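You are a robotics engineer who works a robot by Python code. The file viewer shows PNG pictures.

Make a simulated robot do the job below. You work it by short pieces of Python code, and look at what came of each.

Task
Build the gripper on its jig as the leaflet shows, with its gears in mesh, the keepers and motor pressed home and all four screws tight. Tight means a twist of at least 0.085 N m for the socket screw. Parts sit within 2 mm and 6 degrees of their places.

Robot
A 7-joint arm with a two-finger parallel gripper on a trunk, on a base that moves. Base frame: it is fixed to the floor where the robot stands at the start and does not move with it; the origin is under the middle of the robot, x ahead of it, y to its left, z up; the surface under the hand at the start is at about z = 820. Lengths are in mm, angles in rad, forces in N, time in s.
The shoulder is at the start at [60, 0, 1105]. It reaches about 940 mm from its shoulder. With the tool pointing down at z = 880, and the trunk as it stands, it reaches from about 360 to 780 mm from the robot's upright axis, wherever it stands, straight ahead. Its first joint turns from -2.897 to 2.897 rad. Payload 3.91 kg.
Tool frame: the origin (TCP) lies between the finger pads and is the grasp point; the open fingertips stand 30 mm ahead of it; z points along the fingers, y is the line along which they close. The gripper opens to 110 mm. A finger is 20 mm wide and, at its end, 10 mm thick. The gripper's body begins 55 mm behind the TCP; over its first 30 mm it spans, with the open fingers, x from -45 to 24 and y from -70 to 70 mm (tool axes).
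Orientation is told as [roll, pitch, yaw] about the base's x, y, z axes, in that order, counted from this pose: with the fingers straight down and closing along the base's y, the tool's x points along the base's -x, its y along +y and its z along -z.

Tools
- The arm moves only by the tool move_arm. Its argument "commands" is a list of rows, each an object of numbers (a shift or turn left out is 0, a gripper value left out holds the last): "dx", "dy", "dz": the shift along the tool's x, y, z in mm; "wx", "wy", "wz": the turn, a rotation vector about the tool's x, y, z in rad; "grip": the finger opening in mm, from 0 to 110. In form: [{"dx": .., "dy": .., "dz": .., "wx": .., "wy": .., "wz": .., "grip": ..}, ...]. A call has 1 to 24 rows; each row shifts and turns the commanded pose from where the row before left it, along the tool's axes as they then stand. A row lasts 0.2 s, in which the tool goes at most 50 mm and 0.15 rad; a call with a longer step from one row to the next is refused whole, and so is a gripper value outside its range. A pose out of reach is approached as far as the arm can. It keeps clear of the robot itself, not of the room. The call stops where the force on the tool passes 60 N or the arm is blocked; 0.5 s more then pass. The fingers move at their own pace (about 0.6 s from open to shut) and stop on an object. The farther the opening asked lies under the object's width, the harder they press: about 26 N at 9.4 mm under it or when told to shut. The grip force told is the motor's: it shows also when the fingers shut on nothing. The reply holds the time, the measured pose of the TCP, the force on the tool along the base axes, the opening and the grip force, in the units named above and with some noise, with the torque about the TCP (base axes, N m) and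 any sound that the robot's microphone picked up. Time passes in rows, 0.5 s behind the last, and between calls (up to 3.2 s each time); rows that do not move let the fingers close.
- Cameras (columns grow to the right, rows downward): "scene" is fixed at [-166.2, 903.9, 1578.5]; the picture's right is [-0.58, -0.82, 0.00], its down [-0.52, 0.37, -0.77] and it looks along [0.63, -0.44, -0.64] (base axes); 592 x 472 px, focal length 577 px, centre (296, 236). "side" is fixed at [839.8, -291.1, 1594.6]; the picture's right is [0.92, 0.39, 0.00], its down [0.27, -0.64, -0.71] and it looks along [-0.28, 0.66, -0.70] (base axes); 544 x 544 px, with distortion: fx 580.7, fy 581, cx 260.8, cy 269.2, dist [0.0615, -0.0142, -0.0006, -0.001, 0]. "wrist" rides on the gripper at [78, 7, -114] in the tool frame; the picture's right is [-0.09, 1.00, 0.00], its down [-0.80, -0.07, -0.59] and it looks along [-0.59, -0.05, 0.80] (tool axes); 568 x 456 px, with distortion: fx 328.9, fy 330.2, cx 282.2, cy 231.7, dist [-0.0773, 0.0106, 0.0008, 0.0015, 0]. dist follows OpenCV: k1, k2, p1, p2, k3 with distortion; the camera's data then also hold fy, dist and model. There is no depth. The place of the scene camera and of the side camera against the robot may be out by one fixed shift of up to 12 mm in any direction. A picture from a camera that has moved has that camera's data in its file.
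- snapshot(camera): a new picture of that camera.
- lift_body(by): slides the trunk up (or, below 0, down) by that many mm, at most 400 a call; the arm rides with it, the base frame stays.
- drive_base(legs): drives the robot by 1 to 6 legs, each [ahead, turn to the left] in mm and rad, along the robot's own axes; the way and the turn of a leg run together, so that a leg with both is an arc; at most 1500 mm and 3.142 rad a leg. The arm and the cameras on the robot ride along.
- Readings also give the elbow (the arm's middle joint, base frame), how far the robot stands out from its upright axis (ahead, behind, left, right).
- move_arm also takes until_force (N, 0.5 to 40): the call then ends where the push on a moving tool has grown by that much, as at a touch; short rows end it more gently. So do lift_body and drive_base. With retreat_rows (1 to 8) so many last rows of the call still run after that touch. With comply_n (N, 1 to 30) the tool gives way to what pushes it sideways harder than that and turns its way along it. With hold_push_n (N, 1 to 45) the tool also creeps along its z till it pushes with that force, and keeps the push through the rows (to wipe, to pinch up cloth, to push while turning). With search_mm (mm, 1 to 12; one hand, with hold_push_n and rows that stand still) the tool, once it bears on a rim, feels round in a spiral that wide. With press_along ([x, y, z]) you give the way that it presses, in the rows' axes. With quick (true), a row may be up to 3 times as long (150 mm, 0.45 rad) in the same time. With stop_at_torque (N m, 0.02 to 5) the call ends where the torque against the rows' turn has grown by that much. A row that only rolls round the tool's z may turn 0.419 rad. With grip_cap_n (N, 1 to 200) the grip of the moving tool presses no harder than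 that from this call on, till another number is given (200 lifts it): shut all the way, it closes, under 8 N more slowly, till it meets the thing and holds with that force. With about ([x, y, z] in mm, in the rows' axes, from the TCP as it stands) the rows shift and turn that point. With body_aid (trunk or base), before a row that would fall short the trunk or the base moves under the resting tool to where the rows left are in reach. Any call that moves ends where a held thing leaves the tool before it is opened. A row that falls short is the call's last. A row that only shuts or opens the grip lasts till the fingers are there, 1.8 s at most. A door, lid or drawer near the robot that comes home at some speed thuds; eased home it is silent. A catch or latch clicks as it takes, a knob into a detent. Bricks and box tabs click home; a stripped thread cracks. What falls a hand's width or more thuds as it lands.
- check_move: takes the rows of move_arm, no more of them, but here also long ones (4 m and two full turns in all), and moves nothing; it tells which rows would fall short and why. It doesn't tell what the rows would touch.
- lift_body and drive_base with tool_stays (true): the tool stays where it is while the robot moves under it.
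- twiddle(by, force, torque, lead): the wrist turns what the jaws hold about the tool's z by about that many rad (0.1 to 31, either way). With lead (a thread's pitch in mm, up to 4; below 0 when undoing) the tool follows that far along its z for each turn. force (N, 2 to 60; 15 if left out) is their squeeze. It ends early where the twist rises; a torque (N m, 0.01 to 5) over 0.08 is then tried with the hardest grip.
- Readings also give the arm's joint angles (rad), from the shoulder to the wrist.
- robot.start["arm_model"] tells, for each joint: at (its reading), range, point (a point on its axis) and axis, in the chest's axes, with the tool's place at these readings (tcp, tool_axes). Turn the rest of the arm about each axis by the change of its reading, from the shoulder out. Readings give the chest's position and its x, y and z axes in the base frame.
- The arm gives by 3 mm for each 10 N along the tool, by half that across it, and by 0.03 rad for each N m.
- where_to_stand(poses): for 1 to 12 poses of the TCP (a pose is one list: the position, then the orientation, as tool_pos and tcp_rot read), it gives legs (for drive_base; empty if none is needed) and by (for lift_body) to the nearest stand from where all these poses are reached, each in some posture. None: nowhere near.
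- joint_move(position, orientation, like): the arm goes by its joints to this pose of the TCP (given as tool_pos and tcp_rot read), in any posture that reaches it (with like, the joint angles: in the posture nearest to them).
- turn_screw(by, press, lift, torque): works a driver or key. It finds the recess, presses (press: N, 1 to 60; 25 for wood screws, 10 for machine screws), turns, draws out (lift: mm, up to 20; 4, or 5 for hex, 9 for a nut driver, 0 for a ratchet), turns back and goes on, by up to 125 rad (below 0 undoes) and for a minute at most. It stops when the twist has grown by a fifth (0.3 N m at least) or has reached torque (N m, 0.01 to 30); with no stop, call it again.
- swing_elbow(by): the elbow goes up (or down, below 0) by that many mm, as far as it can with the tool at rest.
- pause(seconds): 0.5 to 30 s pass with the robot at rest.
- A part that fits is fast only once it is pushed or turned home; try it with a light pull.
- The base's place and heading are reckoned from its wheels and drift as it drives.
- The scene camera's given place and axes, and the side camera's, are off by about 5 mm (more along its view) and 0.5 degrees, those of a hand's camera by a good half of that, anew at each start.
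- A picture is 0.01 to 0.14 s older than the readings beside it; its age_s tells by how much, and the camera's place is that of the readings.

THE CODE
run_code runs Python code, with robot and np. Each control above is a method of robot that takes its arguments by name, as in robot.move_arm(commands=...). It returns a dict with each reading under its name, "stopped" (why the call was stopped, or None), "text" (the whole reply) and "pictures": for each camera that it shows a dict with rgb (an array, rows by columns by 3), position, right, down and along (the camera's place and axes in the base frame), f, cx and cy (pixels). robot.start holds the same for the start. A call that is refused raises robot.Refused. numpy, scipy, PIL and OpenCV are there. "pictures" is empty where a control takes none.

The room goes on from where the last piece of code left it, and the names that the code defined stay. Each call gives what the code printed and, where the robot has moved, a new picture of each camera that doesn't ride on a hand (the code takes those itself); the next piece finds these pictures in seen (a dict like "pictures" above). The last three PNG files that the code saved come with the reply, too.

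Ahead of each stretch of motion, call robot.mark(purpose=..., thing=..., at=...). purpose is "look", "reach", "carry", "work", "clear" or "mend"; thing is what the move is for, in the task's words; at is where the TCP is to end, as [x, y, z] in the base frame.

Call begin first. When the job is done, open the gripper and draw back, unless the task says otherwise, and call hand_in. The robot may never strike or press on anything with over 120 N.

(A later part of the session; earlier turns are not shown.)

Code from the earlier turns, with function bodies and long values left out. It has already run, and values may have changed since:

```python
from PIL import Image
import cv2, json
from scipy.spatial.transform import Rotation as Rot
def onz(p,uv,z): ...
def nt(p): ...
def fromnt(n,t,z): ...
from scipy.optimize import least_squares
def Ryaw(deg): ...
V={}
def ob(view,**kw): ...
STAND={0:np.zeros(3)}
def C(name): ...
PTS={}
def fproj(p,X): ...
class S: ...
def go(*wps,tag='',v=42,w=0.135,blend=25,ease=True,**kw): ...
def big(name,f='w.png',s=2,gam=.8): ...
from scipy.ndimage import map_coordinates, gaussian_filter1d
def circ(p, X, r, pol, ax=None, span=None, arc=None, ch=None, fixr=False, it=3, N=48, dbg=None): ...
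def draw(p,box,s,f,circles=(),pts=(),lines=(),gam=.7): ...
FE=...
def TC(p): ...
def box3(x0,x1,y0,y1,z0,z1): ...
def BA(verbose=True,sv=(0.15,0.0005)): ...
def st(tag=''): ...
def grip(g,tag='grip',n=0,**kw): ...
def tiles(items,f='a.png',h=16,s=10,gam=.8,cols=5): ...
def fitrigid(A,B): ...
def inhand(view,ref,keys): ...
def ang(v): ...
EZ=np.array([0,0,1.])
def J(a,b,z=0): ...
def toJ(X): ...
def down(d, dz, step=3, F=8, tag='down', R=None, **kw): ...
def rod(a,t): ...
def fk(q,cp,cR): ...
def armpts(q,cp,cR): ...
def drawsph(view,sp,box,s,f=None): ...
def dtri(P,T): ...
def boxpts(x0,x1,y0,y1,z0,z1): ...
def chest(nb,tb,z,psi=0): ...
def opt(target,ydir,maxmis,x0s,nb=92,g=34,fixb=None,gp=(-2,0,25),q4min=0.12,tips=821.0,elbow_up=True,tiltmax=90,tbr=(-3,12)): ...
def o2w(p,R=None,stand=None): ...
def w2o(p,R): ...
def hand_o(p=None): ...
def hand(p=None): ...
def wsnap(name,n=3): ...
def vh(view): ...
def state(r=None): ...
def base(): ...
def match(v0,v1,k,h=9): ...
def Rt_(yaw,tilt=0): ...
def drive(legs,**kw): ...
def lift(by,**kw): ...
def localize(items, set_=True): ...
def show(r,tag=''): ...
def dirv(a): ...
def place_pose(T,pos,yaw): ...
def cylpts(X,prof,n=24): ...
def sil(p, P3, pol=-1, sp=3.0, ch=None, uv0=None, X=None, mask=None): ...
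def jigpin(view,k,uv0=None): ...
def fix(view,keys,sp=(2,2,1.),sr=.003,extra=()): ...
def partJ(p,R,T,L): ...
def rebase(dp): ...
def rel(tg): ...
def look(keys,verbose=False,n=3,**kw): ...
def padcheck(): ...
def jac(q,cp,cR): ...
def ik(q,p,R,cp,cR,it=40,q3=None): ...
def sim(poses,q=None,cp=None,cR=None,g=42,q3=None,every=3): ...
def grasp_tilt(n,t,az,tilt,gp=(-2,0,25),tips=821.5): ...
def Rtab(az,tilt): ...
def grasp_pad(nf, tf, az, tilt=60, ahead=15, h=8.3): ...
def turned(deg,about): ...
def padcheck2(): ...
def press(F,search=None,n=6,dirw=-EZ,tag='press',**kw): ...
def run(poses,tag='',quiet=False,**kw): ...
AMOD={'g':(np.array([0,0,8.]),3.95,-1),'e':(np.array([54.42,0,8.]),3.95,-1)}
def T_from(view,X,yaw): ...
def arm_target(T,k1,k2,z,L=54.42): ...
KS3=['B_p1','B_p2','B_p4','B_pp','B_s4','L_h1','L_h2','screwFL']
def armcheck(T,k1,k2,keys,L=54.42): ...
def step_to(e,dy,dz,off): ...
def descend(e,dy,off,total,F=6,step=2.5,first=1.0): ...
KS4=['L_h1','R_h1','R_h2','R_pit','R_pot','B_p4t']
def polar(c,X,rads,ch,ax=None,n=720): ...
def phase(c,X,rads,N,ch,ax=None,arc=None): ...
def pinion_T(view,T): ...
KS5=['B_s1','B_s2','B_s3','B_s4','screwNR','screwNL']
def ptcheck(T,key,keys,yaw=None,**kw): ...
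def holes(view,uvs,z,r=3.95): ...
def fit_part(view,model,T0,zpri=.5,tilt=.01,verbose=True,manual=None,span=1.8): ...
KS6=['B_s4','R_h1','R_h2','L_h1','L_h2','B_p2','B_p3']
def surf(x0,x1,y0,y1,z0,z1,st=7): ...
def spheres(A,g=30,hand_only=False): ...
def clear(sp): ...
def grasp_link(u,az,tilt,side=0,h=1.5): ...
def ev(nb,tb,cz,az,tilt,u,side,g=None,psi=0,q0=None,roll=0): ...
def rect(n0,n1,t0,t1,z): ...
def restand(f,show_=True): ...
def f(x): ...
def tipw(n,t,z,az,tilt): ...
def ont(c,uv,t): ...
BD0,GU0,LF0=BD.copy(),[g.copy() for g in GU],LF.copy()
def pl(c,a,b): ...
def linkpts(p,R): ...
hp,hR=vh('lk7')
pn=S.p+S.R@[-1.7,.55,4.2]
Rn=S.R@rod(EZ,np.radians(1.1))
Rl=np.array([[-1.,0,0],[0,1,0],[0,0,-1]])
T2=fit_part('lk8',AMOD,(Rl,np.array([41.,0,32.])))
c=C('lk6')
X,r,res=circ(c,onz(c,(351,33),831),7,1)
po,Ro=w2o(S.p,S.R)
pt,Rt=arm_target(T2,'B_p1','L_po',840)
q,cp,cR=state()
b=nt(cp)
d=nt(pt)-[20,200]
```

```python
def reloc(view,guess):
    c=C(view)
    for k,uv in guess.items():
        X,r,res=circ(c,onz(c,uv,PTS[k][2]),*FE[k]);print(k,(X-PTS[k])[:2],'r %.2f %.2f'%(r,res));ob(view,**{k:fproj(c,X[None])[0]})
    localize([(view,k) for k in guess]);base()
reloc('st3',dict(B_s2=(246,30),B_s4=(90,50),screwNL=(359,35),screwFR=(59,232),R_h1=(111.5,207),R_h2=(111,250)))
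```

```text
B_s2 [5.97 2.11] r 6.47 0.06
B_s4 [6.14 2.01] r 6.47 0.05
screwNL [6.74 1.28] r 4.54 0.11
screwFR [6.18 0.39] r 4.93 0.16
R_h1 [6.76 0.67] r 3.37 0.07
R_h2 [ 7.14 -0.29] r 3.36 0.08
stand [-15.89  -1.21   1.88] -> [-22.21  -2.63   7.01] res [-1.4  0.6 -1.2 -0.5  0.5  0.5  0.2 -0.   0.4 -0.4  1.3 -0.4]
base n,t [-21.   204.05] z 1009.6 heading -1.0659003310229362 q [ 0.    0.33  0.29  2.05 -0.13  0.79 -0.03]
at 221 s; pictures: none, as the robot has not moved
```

```python
drive([[40,0.018]])
wsnap('st4');c=C('st4')
ks=['B_s2','B_s4','screwFR','R_h1','R_h2','B_p3t','B_p4t','screwNL']
g={k:fproj(c,PTS[k][None])[0] for k in ks};g={k:v for k,v in g.items() if 8<v[0]<560 and 10<v[1]<280};print(g)
reloc('st4',g);big('st4')
```

```text
drive t 222.1 pos [439.41 376.77 930.34] rot [ 0.24  0.39 31.45] err [0. 0. 0.] F [0.9, 0.6, -0.5] T [0.0, -0.01, -0.01] open 15.5 25.7 
base n,t [ 18.87 203.09] z 1009.8 heading 0.0498869951052896 q [ 0.    0.33  0.29  2.05 -0.13  0.79 -0.03]
{'screwFR': array([ 38.68, 187.06]), 'R_h1': array([ 96.14, 152.06]), 'R_h2': array([ 96.34, 204.31]), 'B_p3t': array([132.32,  39.57]), 'B_p4t': array([67.3 , 19.38])}
screwFR [-0.83  0.07] r 4.77 0.17
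R_h1 [-0.21 -0.31] r 3.37 0.07
R_h2 [-0.28 -1.24] r 3.35 0.07
B_p3t [-0.84  0.54] r 2.56 0.14
B_p4t [0.37 1.49] r 3.41 0.05
stand [-22.21  -2.63   7.01] -> [-21.95  -3.75  16.73] res [-0.8 -0.2  0.6  0.   1.3  0.5  0.1  1.4 -1.3 -2.7]
base n,t [ 19.22 198.08] z 1009.8 heading 0.6068817568937082 q [ 0.    0.33  0.29  2.05 -0.13  0.79 -0.03]
at 222 s; pictures: scene, side, w.png
```

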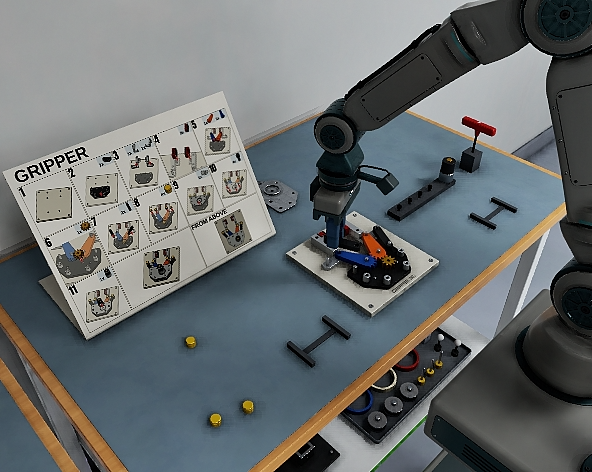

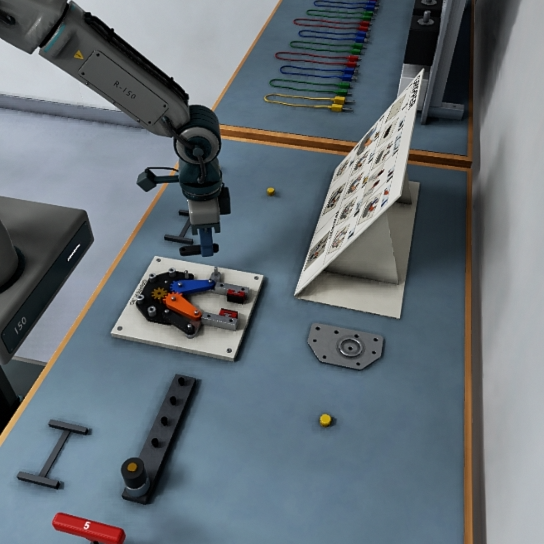

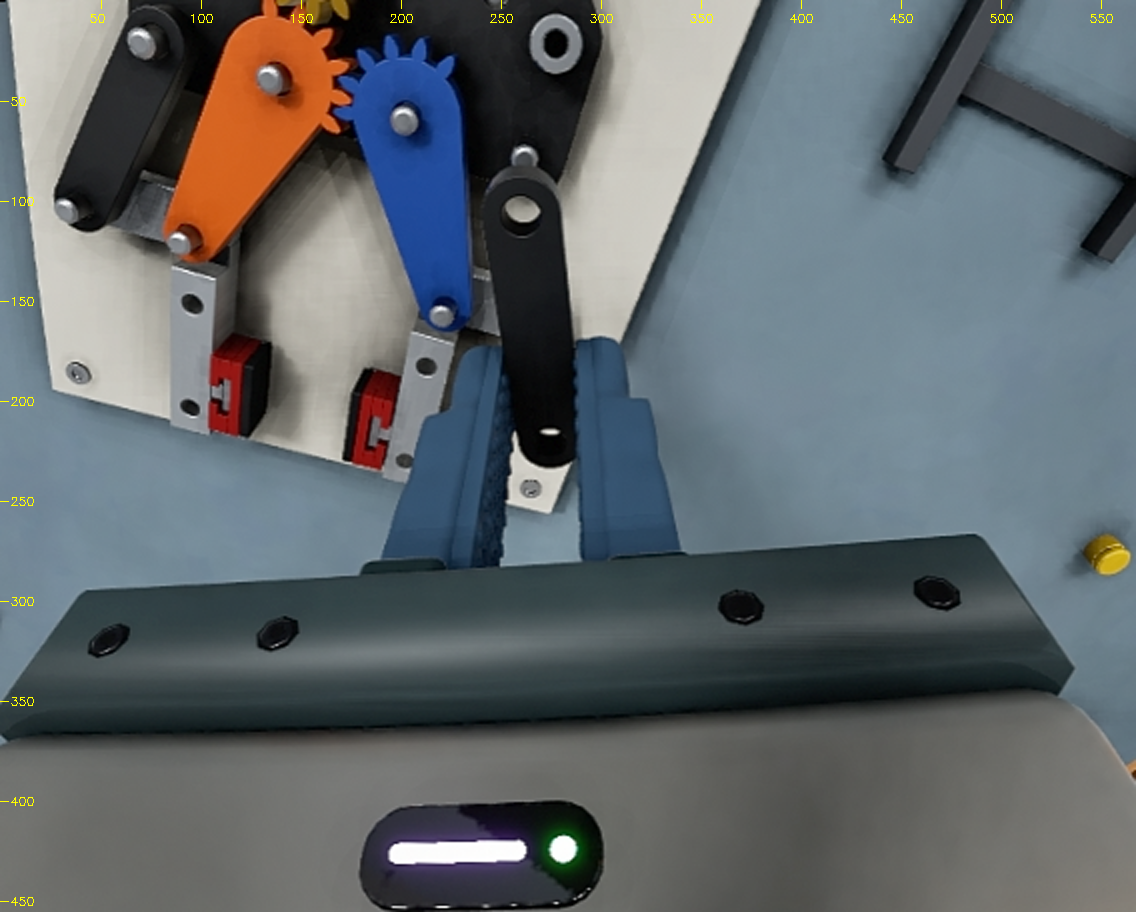

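```python
po,Ro=w2o(S.p,S.R);STAND[S.stand]=STAND[V['st3']['stand']].copy();S.p,S.R=o2w(po,Ro)
c=C('st4');reloc('st4',{k:fproj(c,PTS[k][None])[0] for k in ['B_s1','L_h1','R_h1','R_h2','screwFR','screwFL','L_pit','B_p2t']})
c=C('st4');X,r,res=circ(c,onz(c,(555,279),831),7,1);print('k4',nt(X),r)
T2=fit_part('st4',AMOD,T2)
S.fo=np.zeros(3)
pt,Rt=arm_target(T2,'B_p1','L_po',840)
go((pt+[0,0,24],Rt,None),v=25)
KL=['R_h1','R_h2','L_h1','L_pit','B_p2t','R_pit','screwFR']
e,dy,z,off=armcheck(T2,'B_p1','L_po',KL);big(S.v)
```

```text
B_s1 [-0.01  0.24] r 6.46 0.05
L_h1 [ 0.   -0.58] r 3.34 0.06
R_h1 [-0.21 -0.31] r 3.37 0.07
R_h2 [-0.28 -1.24] r 3.35 0.07
screwFR [-0.83  0.07] r 4.77 0.17
screwFL [ 0.43 -0.62] r 4.69 0.14
L_pit [-0.07 -0.69] r 3.43 0.07
B_p2t [-0.36  0.62] r 3.34 0.07
stand [-22.21  -2.63   7.01] -> [-21.87  -2.87  12.81] res [-0.   0.   0.3  0.2 -0.1 -0.3  0.9  0.2 -1.1 -0.2  0.1 -0.   0.7  0.4 -1.2 -0.1]
base n,t [ 19.33 200.5 ] z 1009.8 heading 0.38234373669140354 q [ 0.    0.33  0.29  2.05 -0.13  0.79 -0.03]
k4 [534.37 600.39] 7.9667334247643105
   g [40.58 -0.43 23.78] r 4.18 res 0.06
   e [-14.52   0.38  23.3 ] r 3.68 res 0.12
in hand shift [-0.3  -0.02  0.33] [-0.   -0.76 -0.14] res [ 0.   0.  -0.  -0.1]
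 t 223.8 pos [439.04 376.23 895.64] rot [-0.14  1.17 31.2 ] err [-1.34  0.9   1.1 ] F [0.3, -0.6, 0.3] T [-0.02, 0.01, 0.03] open 15.5 26.2 
   L_pit [-0.41  0.32  0.  ] r 3.36 res 0.07 DROPPED
   B_p2t [-0.76  1.34  0.  ] r 3.17 res 0.06 DROPPED
   screwFR [0.15 0.94 0.  ] r 4.88 res 0.20 DROPPED
fix [-0.26 -0.55  0.49] [0.18 0.08 0.05] res [ 0.1 -0.1  0.9  0.1 -0.2  0.4 -0.3 -0.3]
holes [[ 31.97  50.63 865.51]
 [ 81.83  72.41 865.61]] e [ 1.5  -0.68] dyaw 0.16
at 224 s; pictures: scene, side, w.png
```

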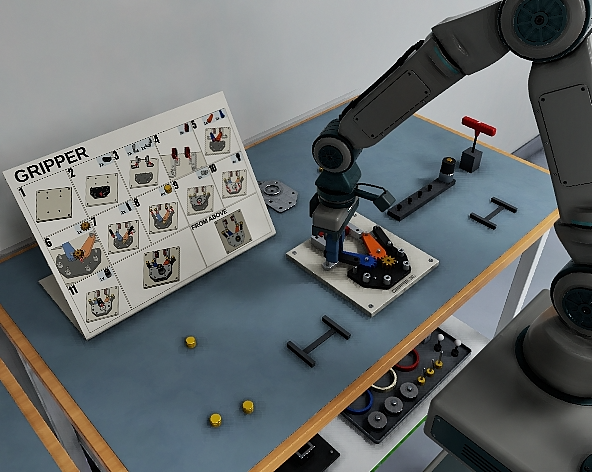

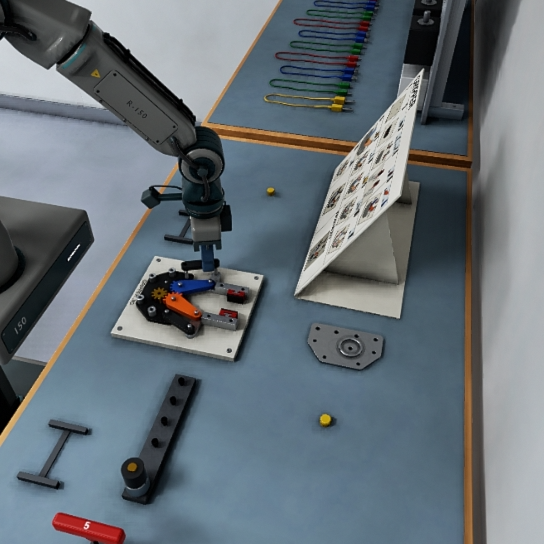

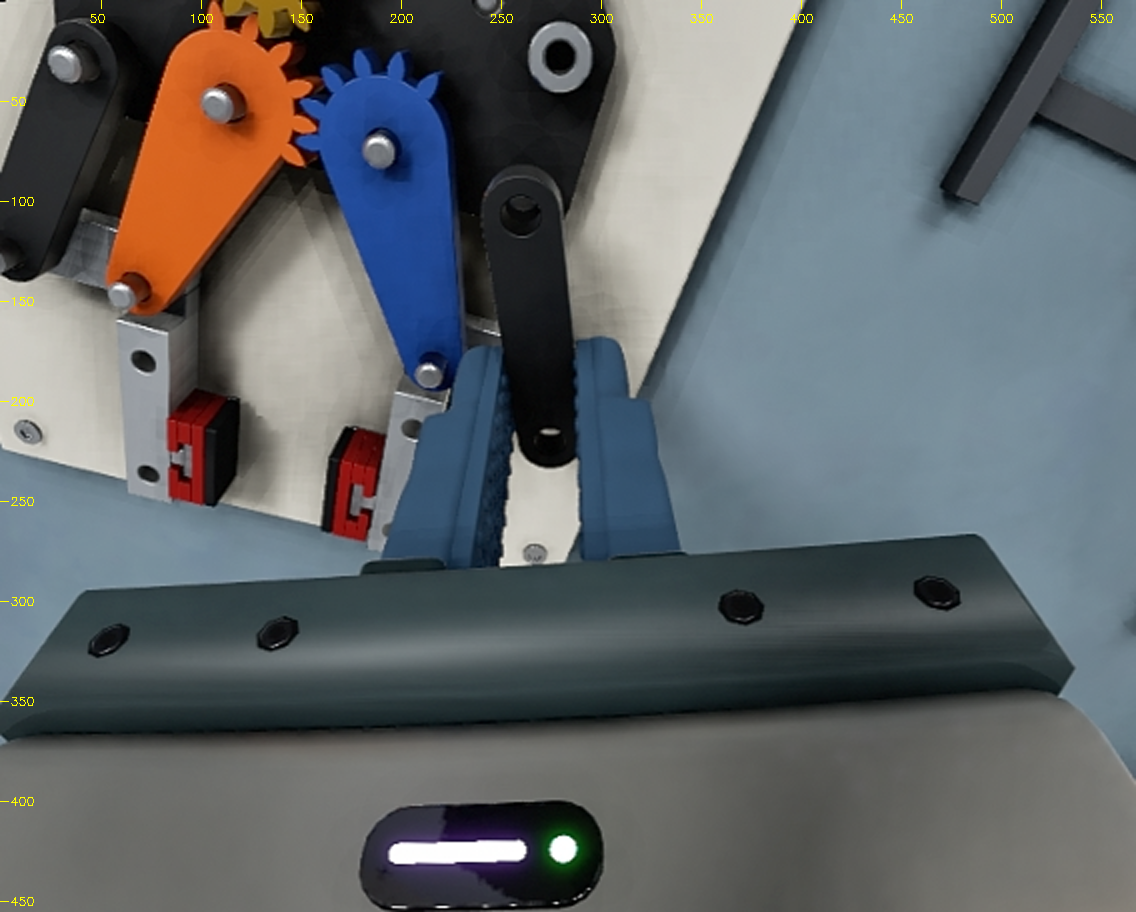

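```python
tc=TC(V[S.v]);R_,t_=T2
def cir(T,x,z,r):return (T[0]@[x,0,z]+T[1],r,(T[0][:,0],T[0][:,1]))
draw(tc,(225,70,315,245),6,'a.png',circles=[cir(T2,0,8,3.95),cir(T2,0,8,8),cir(T2,0,0,8),cir(T2,54.42,8,3.95),cir(T2,54.42,8,8),cir(T2,54.42,0,3.95)],gam=.45)
ax=(R_[:,0],R_[:,1])
for v in('st3','st4',S.v):
    tcv=TC(V[v])
    print(v,'far top rim',circ(tcv,R_@[54.42,0,8]+t_,8,-1,ax=ax,arc=(-60,60),fixr=True,span=1.5),'g',circ(tcv,R_@[0,0,8]+t_,3.95,-1,ax=ax,span=1.))
print(T2[1],R_@[54.42,0,8]+t_)
```

```text
st3 far top rim (array([-12.78,   0.27,  22.27]), 8, np.float64(0.05254740954535972)) g (array([40.6 , -0.33, 23.44]), np.float64(4.091993729637755), np.float64(0.08551726323984621))
st4 far top rim (array([-12.79,   0.31,  22.27]), 8, np.float64(0.045182895964959835)) g (array([40.67, -0.39, 23.44]), np.float64(4.159811370769325), np.float64(0.06507551290131983))
W126 far top rim (array([-12.8 ,   0.29,  22.27]), 8, np.float64(0.04866248604730828)) g (array([40.6 , -0.41, 23.44]), np.float64(4.087974579064347), np.float64(0.06653140567430196))
[40.47 -0.39 31.44] [-13.75   0.46  22.25]
at 224 s; pictures: a.png
```

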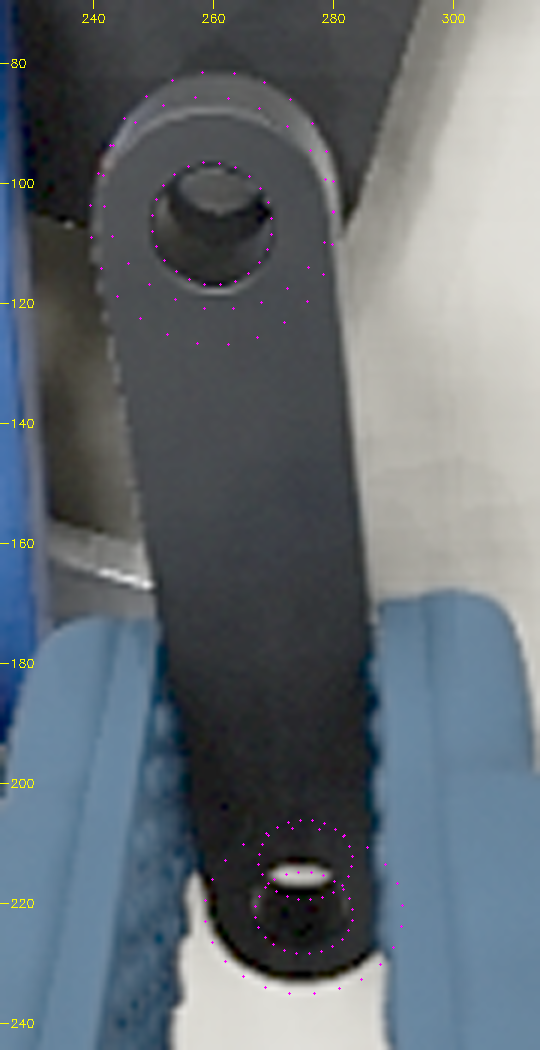

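```python
T2=(Rl@rod(EZ,np.radians(0.8)),np.array([40.35,-0.39,32.]));print(T2[0]@[54.42,0,8]+T2[1])
hp,hR=V[S.v]['fixhand']
pt,Rt=arm_target(T2,'B_p1','L_po',840)
dR=Rt@hR.T;dp=pt+[0,0,19.3]-hp;print(dp,np.degrees(Rot.from_matrix(dR).as_rotvec()))
run([(S.p+dp*.6,Rot.from_rotvec(Rot.from_matrix(dR).as_rotvec()*.6).as_matrix()@S.R,None),(S.p+dp,dR@S.R,None)],'align')
KL=['R_h1','R_h2','B_s1','R_pit','B_p3t']
FE['L_pit']=(2.4,1)
e,dy,z,off=armcheck(T2,'B_p1','L_po',KL);big(S.v)
```

```text
[-14.06   0.37  24.  ]
[ 0.87 -0.72 -4.83] [ 0.55 -1.01  0.26]
align t 224.6 pos [439.48 375.06 889.78] rot [-0.24  0.18 31.69] err [-1.76  0.45  0.06] F [0.0, 0.4, -0.1] T [0.01, -0.02, 0.02] open 15.5 26.6 
   B_p3t [-1.68  0.36  0.  ] r 3.10 res 0.08 DROPPED
fix [1.36 0.31 0.03] [ 0.05  0.05 -0.03] res [-0.1 -0.2  1.1  0.4  0.   0.2 -0.5 -0.4]
holes [[ 34.7   49.89 857.95]
 [ 84.46  71.94 857.76]] e [-1.18 -0.07] dyaw -0.14
at 225 s; pictures: scene, side, w.png
```

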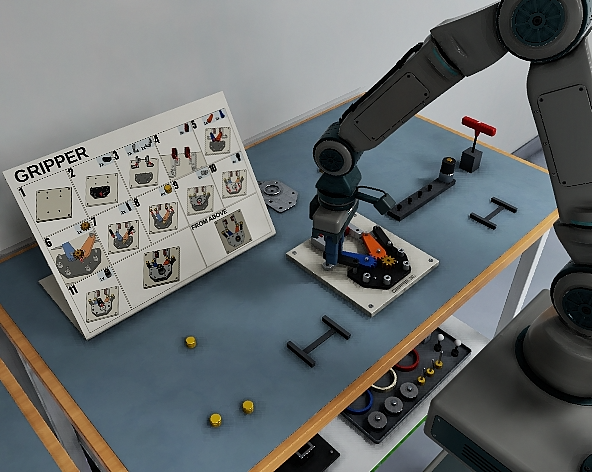

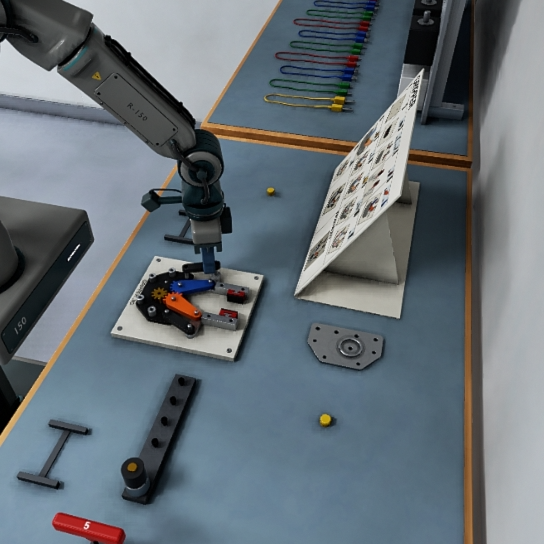

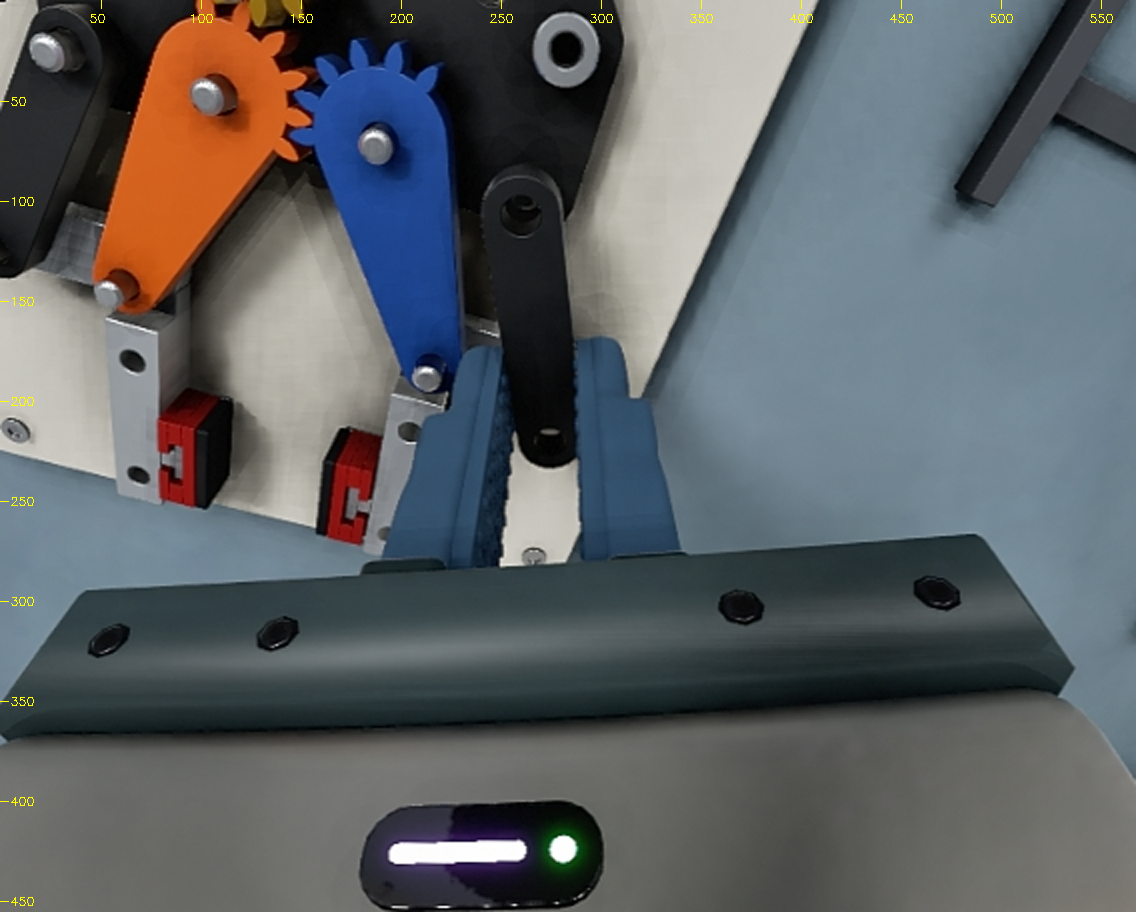

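```python
r=descend(e,dy,off,z-840+1.2,F=6,first=.3)
e,dy,z,off=armcheck(T2,'B_p1','L_po',KL);big(S.v)
```

```text
down t 226.6 pos [439.72 373.67 871.93] rot [-0.13  0.21 31.72] err [-0.39 -0.66  1.27] F [-0.3, 0.4, 1.4] T [-0.04, 0.08, -0.03] open 15.5 26.0 
   B_p3t [0.53 0.26 0.  ] r 3.05 res 0.10 DROPPED
fix [0.1  1.54 0.82] [0.02 0.04 0.05] res [ 0.  -0.2  1.   0.4  0.   0.2 -0.6 -0.4]
holes [[ 33.66  49.83 840.91]
 [ 83.37  71.99 840.68]] e [-0.11 -0.07] dyaw -0.26
at 227 s; pictures: scene, side, w.png
```

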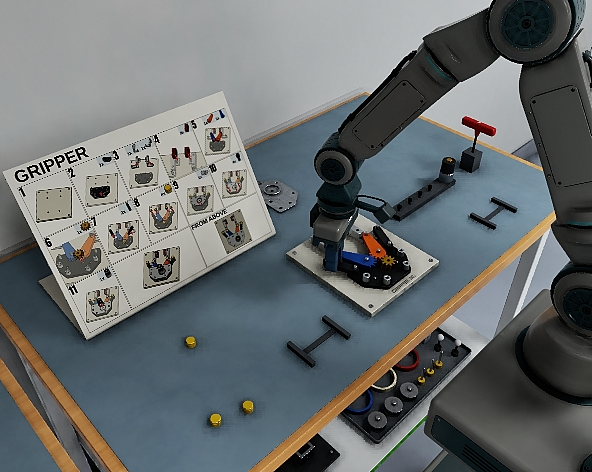

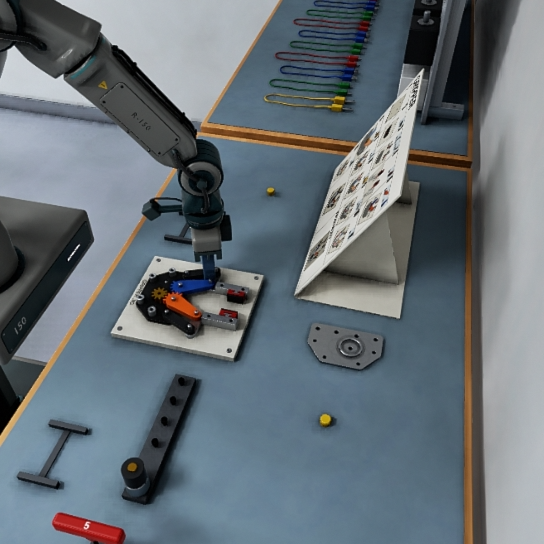

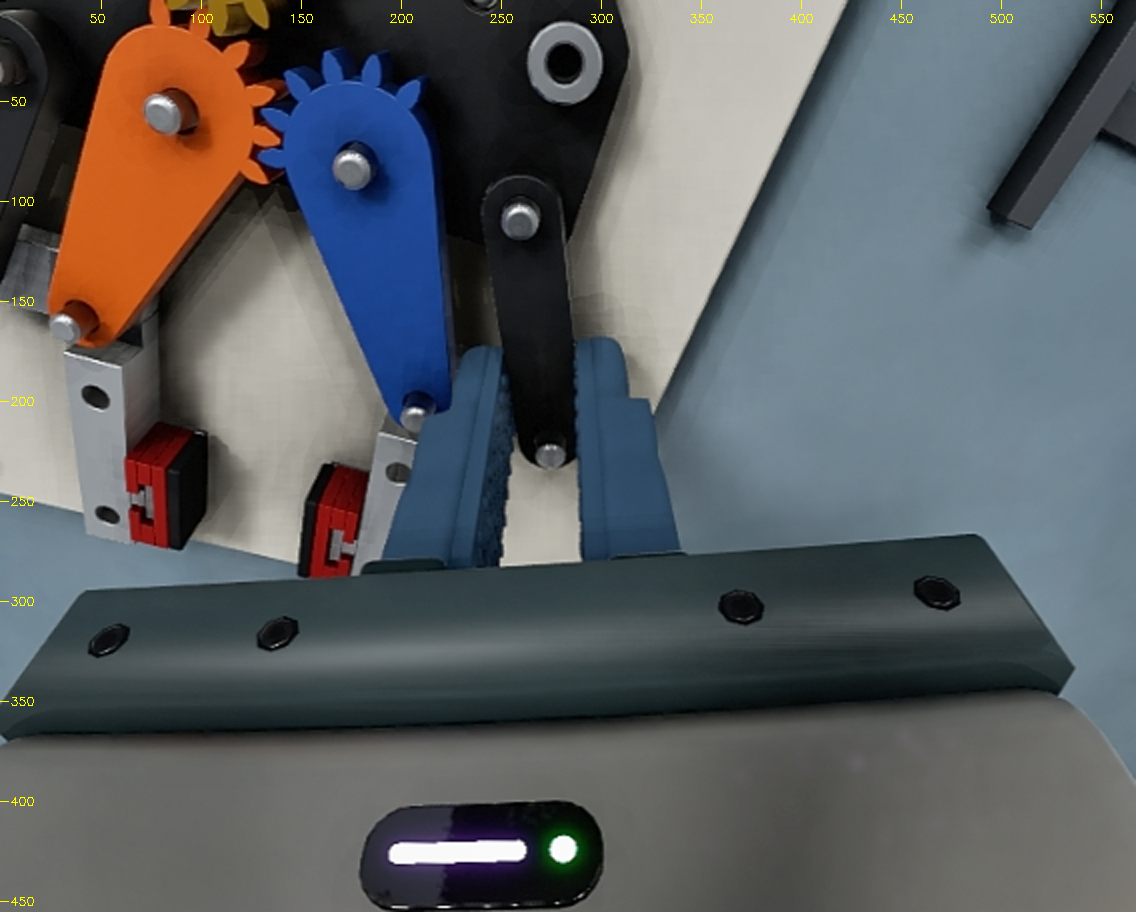

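```python
robot.mark(purpose='clear',thing='second link',at=[float(x) for x in S.p+[0,0,40]])
grip(19.8)
go((S.p+[0,0,42],None,None),v=30)
wsnap('L2done');big('L2done','a.png')
robot.mark(purpose='reach',thing='keeper',at=[float(PTS['k4'][0]),float(PTS['k4'][1]),853.])
k=PTS['k4'].copy();RK=Ryaw(30)
go((np.r_[(S.p[:2]+k[:2])/2,915],None,32),(np.r_[k[:2],878],RK,None),v=42,blend=60)
wsnap('k4a');big('k4a')
```

```text
grip t 227.2 pos [440.16 374.14 870.82] rot [-0.14  0.29 31.77] err [ 0.05 -0.19  0.17] F [-0.6, -0.7, 0.1] T [-0.01, 0.01, -0.03] open 20.3 0.0 
   > mean force: [-0.13, 0.31, 1.02]
 t 228.2 pos [437.95 375.63 912.12] rot [-0.05  0.21 31.67] err [-2.16  1.3  -0.53] F [0.4, 0.2, 0.3] T [0.0, -0.01, 0.03] open 20.3 0.1 
 t 230.5 pos [439.89 677.61 876.47] rot [-0.15 -0.11 30.2 ] err [-0.56  1.87 -1.53] F [-0.5, -0.2, -0.4] T [-0.02, 0.0, 0.0] open 32.2 0.0
at 230 s; pictures: scene, side, a.png, w.png
```

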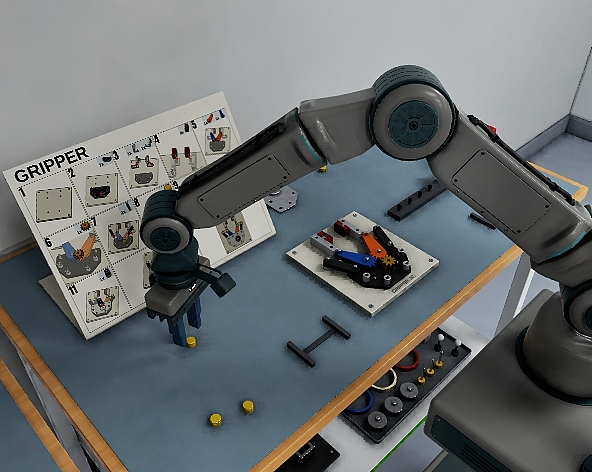

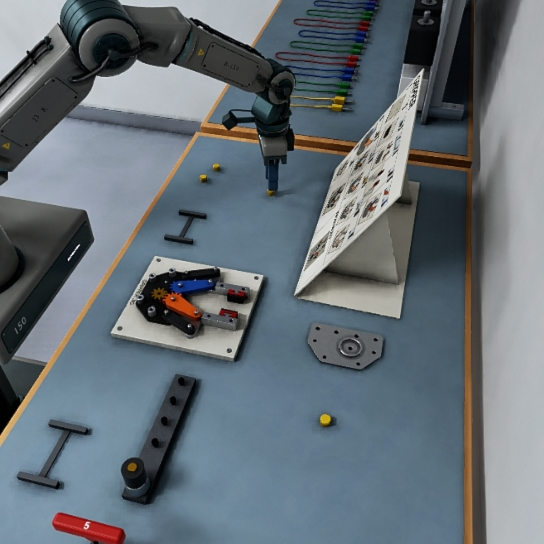

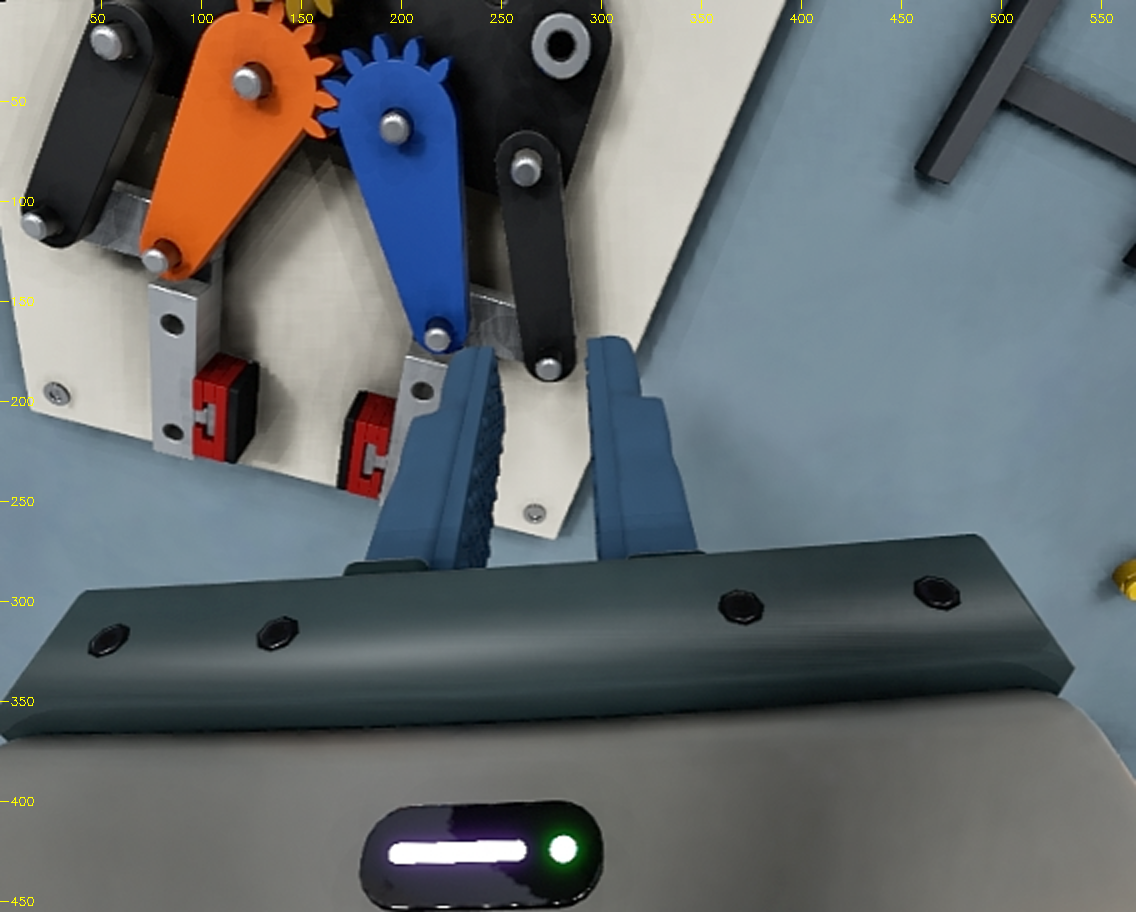

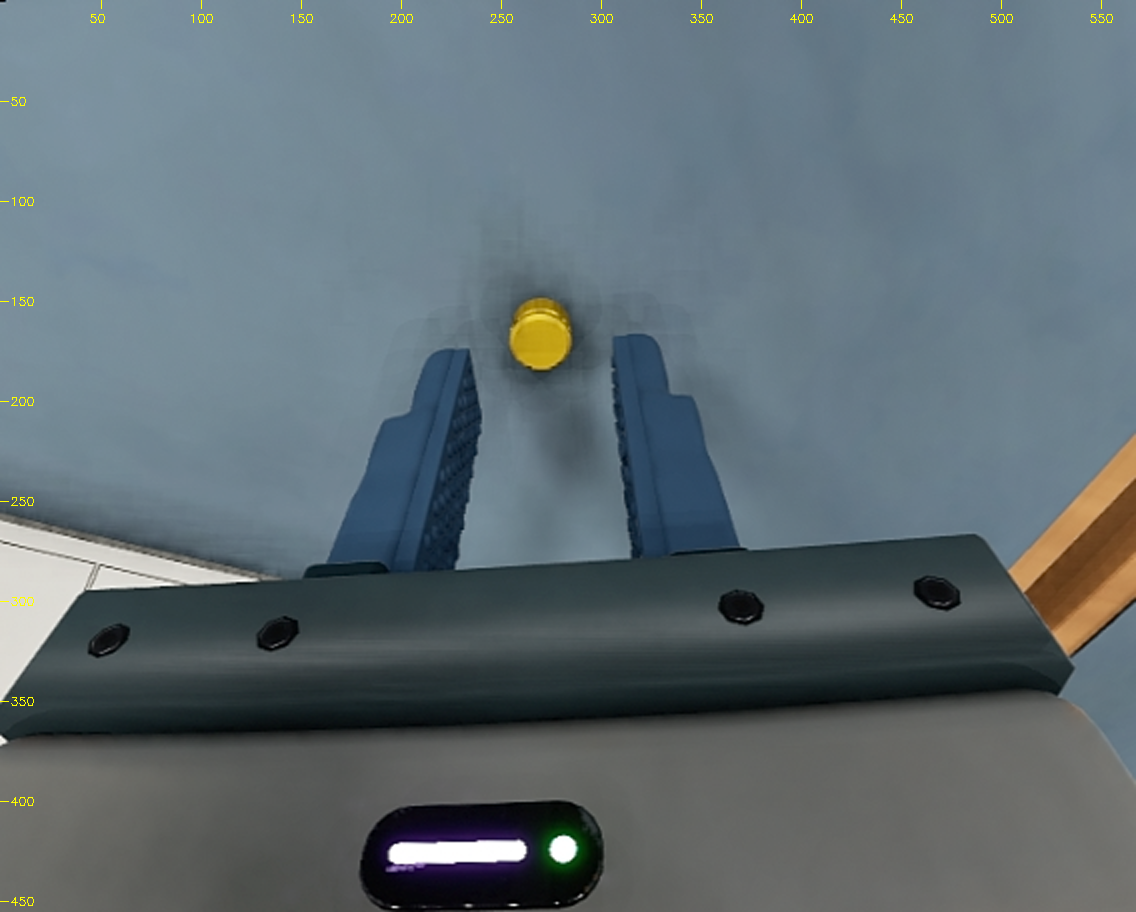

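```python
a=V['k4a']['rgb'][140:195,245:297];b=V['lk6']['rgb'][12:67,325:377]
im=np.hstack([cv2.resize(x,None,fx=10,fy=10,interpolation=cv2.INTER_CUBIC) for x in(a,b)]);Image.fromarray(im).save('a.png')
```

```text
at 230 s; pictures: a.png
```

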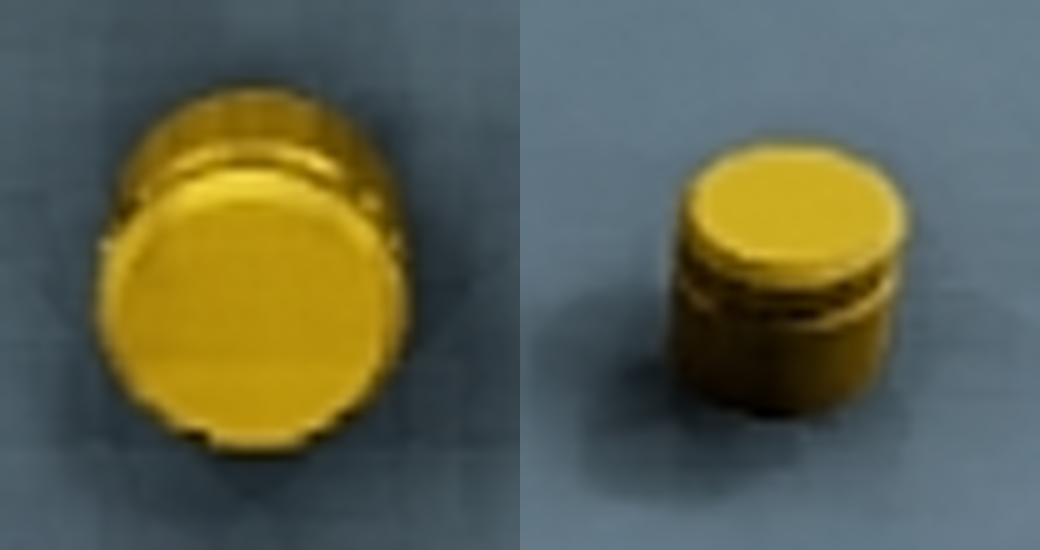

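```python
from scipy.spatial import ConvexHull
def yedge(rgb,uv,rad=24,N=72,th=None):
    im=rgb.astype(float);y=(im[...,0]-im[...,2]);a=np.linspace(0,2*np.pi,N,endpoint=False);out=[]
    yn=y/(im.sum(2)+30)
    for t in a:
        rs=np.arange(0,rad,.1);u=uv[0]+rs*np.cos(t);v=uv[1]+rs*np.sin(t)
        s=map_coordinates(y,[v,u],order=1,mode='nearest');sn=map_coordinates(yn,[v,u],order=1,mode='nearest')
        k=np.nonzero(sn<.04)[0]
        if not len(k) or k[0]<25:continue
        k=k[0];lo,hi=max(k-22,0),min(k+14,len(rs)-1);t_=(s[lo]+s[hi])/2;j=np.nonzero(s[lo:hi+1]<t_)[0]
        if len(j):out.append((u[lo+j[0]],v[lo+j[0]]))
    return np.array(out)
A36=np.linspace(0,2*np.pi,48,endpoint=False);CIR=np.c_[np.cos(A36),np.sin(A36),0*A36]
def hulld(uv,E):
    h=ConvexHull(uv).equations;return (E@h[:,:2].T+h[:,2]).max(1)
def kmodel(X,r,h,up=EZ,ch=.7):return np.vstack([X+r*CIR,X+r*CIR+up*(h-ch),X+(r-ch)*CIR+up*h])
for v,uv in(('k4a',(270,167)),('lk6',(351,39)),('L2done',None),('st4',(553,277))):
    if uv is None:continue
    c=C(v);E=yedge(V[v]['rgb'],uv);X0=onz(c,uv,826)
    s=least_squares(lambda x:hulld(fproj(c,kmodel(np.r_[x[:2],820],x[2],x[3])),E),[X0[0],X0[1],7.8,11],loss='soft_l1',f_scale=.3)
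    print(v,len(E),s.x,np.median(abs(s.fun)))
```

```text
k4a 72 [439.27 675.68   8.03  10.8 ] 0.13538191250300713
lk6 72 [440.74 674.48   7.99  11.34] 0.08500218834186057
st4 72 [439.29 674.06   8.02  11.36] 0.10356278182126744
at 230 s; pictures: none, as the robot has not moved
```

```python
def kfind(v,X0):
    c=C(v);uv=fproj(c,np.r_[X0[:2],826][None])[0]
    im=V[v]['rgb'].astype(float);m=((im[...,0]-im[...,2])/(im.sum(2)+30)>.15).astype(np.uint8)
    n,l,st,ce=cv2.connectedComponentsWithStats(m);d=[np.linalg.norm(ce[i]-uv) if st[i,4]>150 else 1e9 for i in range(1,n)];i=1+int(np.argmin(d));uv=ce[i]
    E=yedge(V[v]['rgb'],uv,rad=28);X0=onz(c,uv,826)
    s=least_squares(lambda x:np.r_[hulld(fproj(c,kmodel(x,8.0,11.2)),E)/.3,(x[2]-820)/.5],[X0[0],X0[1],820],loss='soft_l1')
    print('keeper',s.x,len(E),np.median(abs(s.fun))*.3,'px off',min(d));return s.x
def kgrab(v,X):
    hp,hR=vh(v);tg=S.p+(np.r_[X[:2],852.6]-hp)
    go((np.r_[tg[:2],(S.p[2]+tg[2])/2],None,None),(tg,None,None),v=16,blend=10,tag='dn')
    grip(0)
def kinhand(v,z0=32.5,dbg=True):
    tc=TC(V[v]);X0=np.array([0,0,z0]);uv=fproj(tc,(X0-[0,0,6])[None])[0];E=yedge(V[v]['rgb'],uv,rad=28)
    P=fproj(tc,np.array([[0,-5.6,z0-6],[0,5.6,z0-6]]));E=E[(E[:,0]>P[0,0])&(E[:,0]<P[1,0])]
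    s=least_squares(lambda x:np.r_[hulld(fproj(tc,kmodel(x,8.0,11.2,up=-EZ)),E)/.3,(x[2]-z0)/.6],X0,loss='soft_l1')
    print('in hand',s.x,len(E),np.median(abs(s.fun))*.3)
    if dbg:draw(tc,(240,155,305,225),10,'a.png',circles=[(s.x,8),(s.x-[0,0,11.2],7.3)])
    return s.x
X=kfind('k4a',PTS['k4']);kgrab('k4a',X)
wsnap('k4b');KT=kinhand('k4b',hand()[0][2]-820)
```

```text
keeper [439.36 675.71 819.58] 72 0.1417991253214801 px off 2.3670181051212813
dn t 231.4 pos [438.12 675.74 855.32] rot [-0.07 -0.16 30.17] err [-1.79  1.89  1.19] F [-0.5, -0.1, -0.2] T [0.0, 0.0, -0.02] open 32.2 0.1 
grip t 231.9 pos [438.43 676.22 854.49] rot [-0.19 -0.12 29.72] err [-1.48  2.38  0.36] F [-0.7, -0.3, 0.0] T [-0.02, 0.03, 0.01] open 14.9 25.7 
   > mean force: [0.16, 0.21, 0.01]
in hand [-0.02  0.07 34.24] 30 0.07609811561206925
at 232 s; pictures: scene, side, a.png
```

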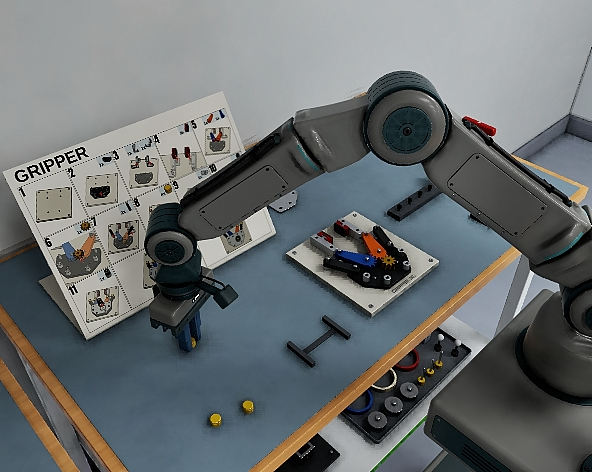

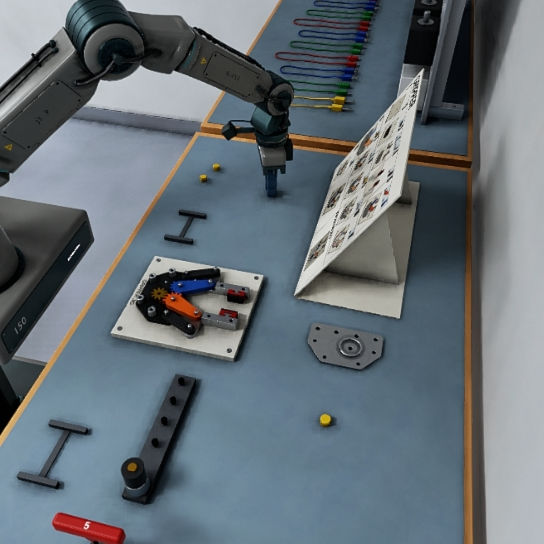

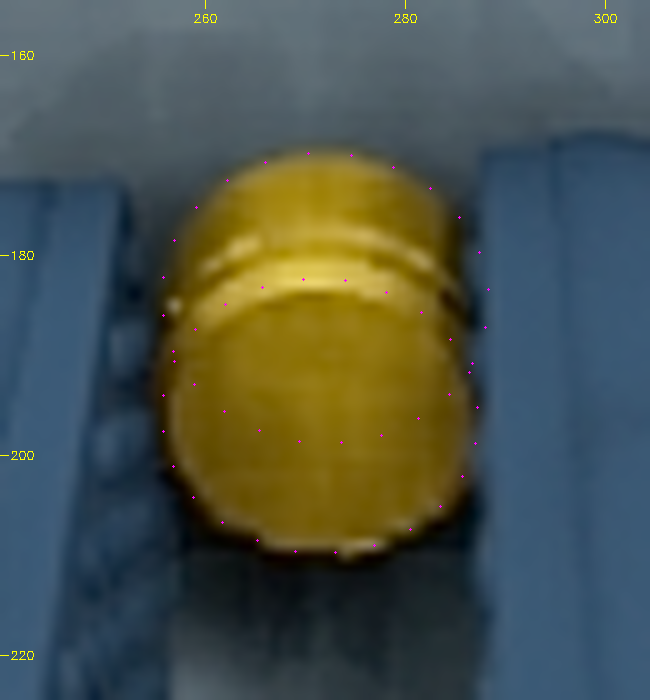

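```python
def relook(v,keys,**kw):
    c=C(v);used=[]
    for k in keys:
        X,r,res=circ(c,PTS[k],*FE[k],span=2.6);X,r,res=circ(c,X,*FE[k]);ok=abs(r-FE[k][0])<.55 and res<.2
        print('  ',k,(X-PTS[k])[:2],'r %.2f res %.2f'%(r,res),ok)
        if ok:ob(v,**{k:fproj(c,X[None])[0]});used.append(k)
    return fix(v,used,**kw)
FE['L_pi']=(3.4,1);FE['L_po']=(3.4,1);FE['L_pit']=(2.4,1)
relook('L2done',['B_s1','B_p1','B_p2','B_p3','B_p4','screwFR','screwFL'])
cf=V['L2done']['fix']
for k in['L_po','L_pi','R_pi','R_po','R_h1','R_h2','L_h1']:
    X,r,res=circ(cf,PTS[k],*FE[k]);print(k,toJ(PTS[k]),toJ(X),'r %.2f %.2f'%(r,res))
draw(cf,(0,60,320,280),3.5,'a.png',circles=[(PTS[k],3.4) for k in['L_po','L_pi','R_pi','R_po','R_h1','R_h2','L_h1','B_p1','B_p2']])
pin=PTS['L_po']
robot.mark(purpose='carry',thing='keeper',at=[float(pin[0]),float(pin[1]),882.])
go((S.p+[0,0,30],None,None),(np.r_[(S.p[:2]+pin[:2])/2,915],None,None),(np.r_[pin[:2]+fromnt(0,12,0)[:2],906],None,None),(np.r_[pin[:2],856+KT[2]+5],RK,None),v=42,blend=40)
TK=(np.array([[-1.,0,0],[0,1,0],[0,0,-1]]),KT)
KK=['R_h1','R_h2','L_h1','B_p1','B_p2','B_p3','L_pi','R_pi','B_s1']
e,dy,z,off=ptcheck(TK,'L_po',KK);big(S.v)
```

```text
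B_s1 [-2.05 -0.41] r 6.42 res 0.04 True
   B_p1 [-2.38 -0.43] r 3.26 res 0.13 True
   B_p2 [-2.63  0.08] r 3.16 res 0.10 True
   B_p3 [-2.55  0.49] r 3.11 res 0.07 True
   B_p4 [-1.98  0.79] r 3.42 res 0.05 True
   screwFR [ 0.83 -2.88] r 4.86 res 0.22 False
   screwFL [-3.58 -0.71] r 4.73 res 0.20 True
fix [2.09 0.17 2.01] [ 0.02  0.05 -0.14] res [ 0.1 -0.   0.1 -0.  -0.3  0.4 -0.2  0.3  0.2 -0.8  0.1 -0. ]
L_po [ 83.3  71.8 854.8] [ 83.45  71.16 854.8 ] r 3.41 0.12
L_pi [ 83.4  39.4 854.8] [ 84.14  38.58 854.8 ] r 3.42 0.06
R_pi [ 83.7 -39.  854.8] [ 84.22 -38.75 854.8 ] r 3.31 0.09
R_po [ 83.6 -71.4 854.8] [ 83.56 -70.97 854.8 ] r 3.21 0.10
R_h1 [106.05 -37.56 848.  ] [106.05 -37.83 848.  ] r 3.39 0.07
R_h2 [146.11 -37.51 848.  ] [145.9  -38.47 848.  ] r 3.32 0.10
L_h1 [105.6   37.85 848.  ] [105.83  37.5  848.  ] r 3.34 0.11
 t 234.2 pos [451.55 383.65 894.32] rot [-0.21 -0.15 29.71] err [ 0.1   1.03 -0.92] F [-0.9, 0.8, 0.2] T [-0.04, 0.01, -0.01] open 14.9 26.5 
fix [-0.04  0.73  1.13] [-0.1   0.46  0.06] res [ 0.  -0.2  0.7  0.2  0.   0.   0.2  0.4 -0.3  0.3 -0.3  0.2  1.  -0.3 -0.8 -1.9]
part [ 83.45  73.49 861.21] e [-0.15 -1.69] dyaw 0.00
at 234 s; pictures: scene, side, a.png, w.png
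```

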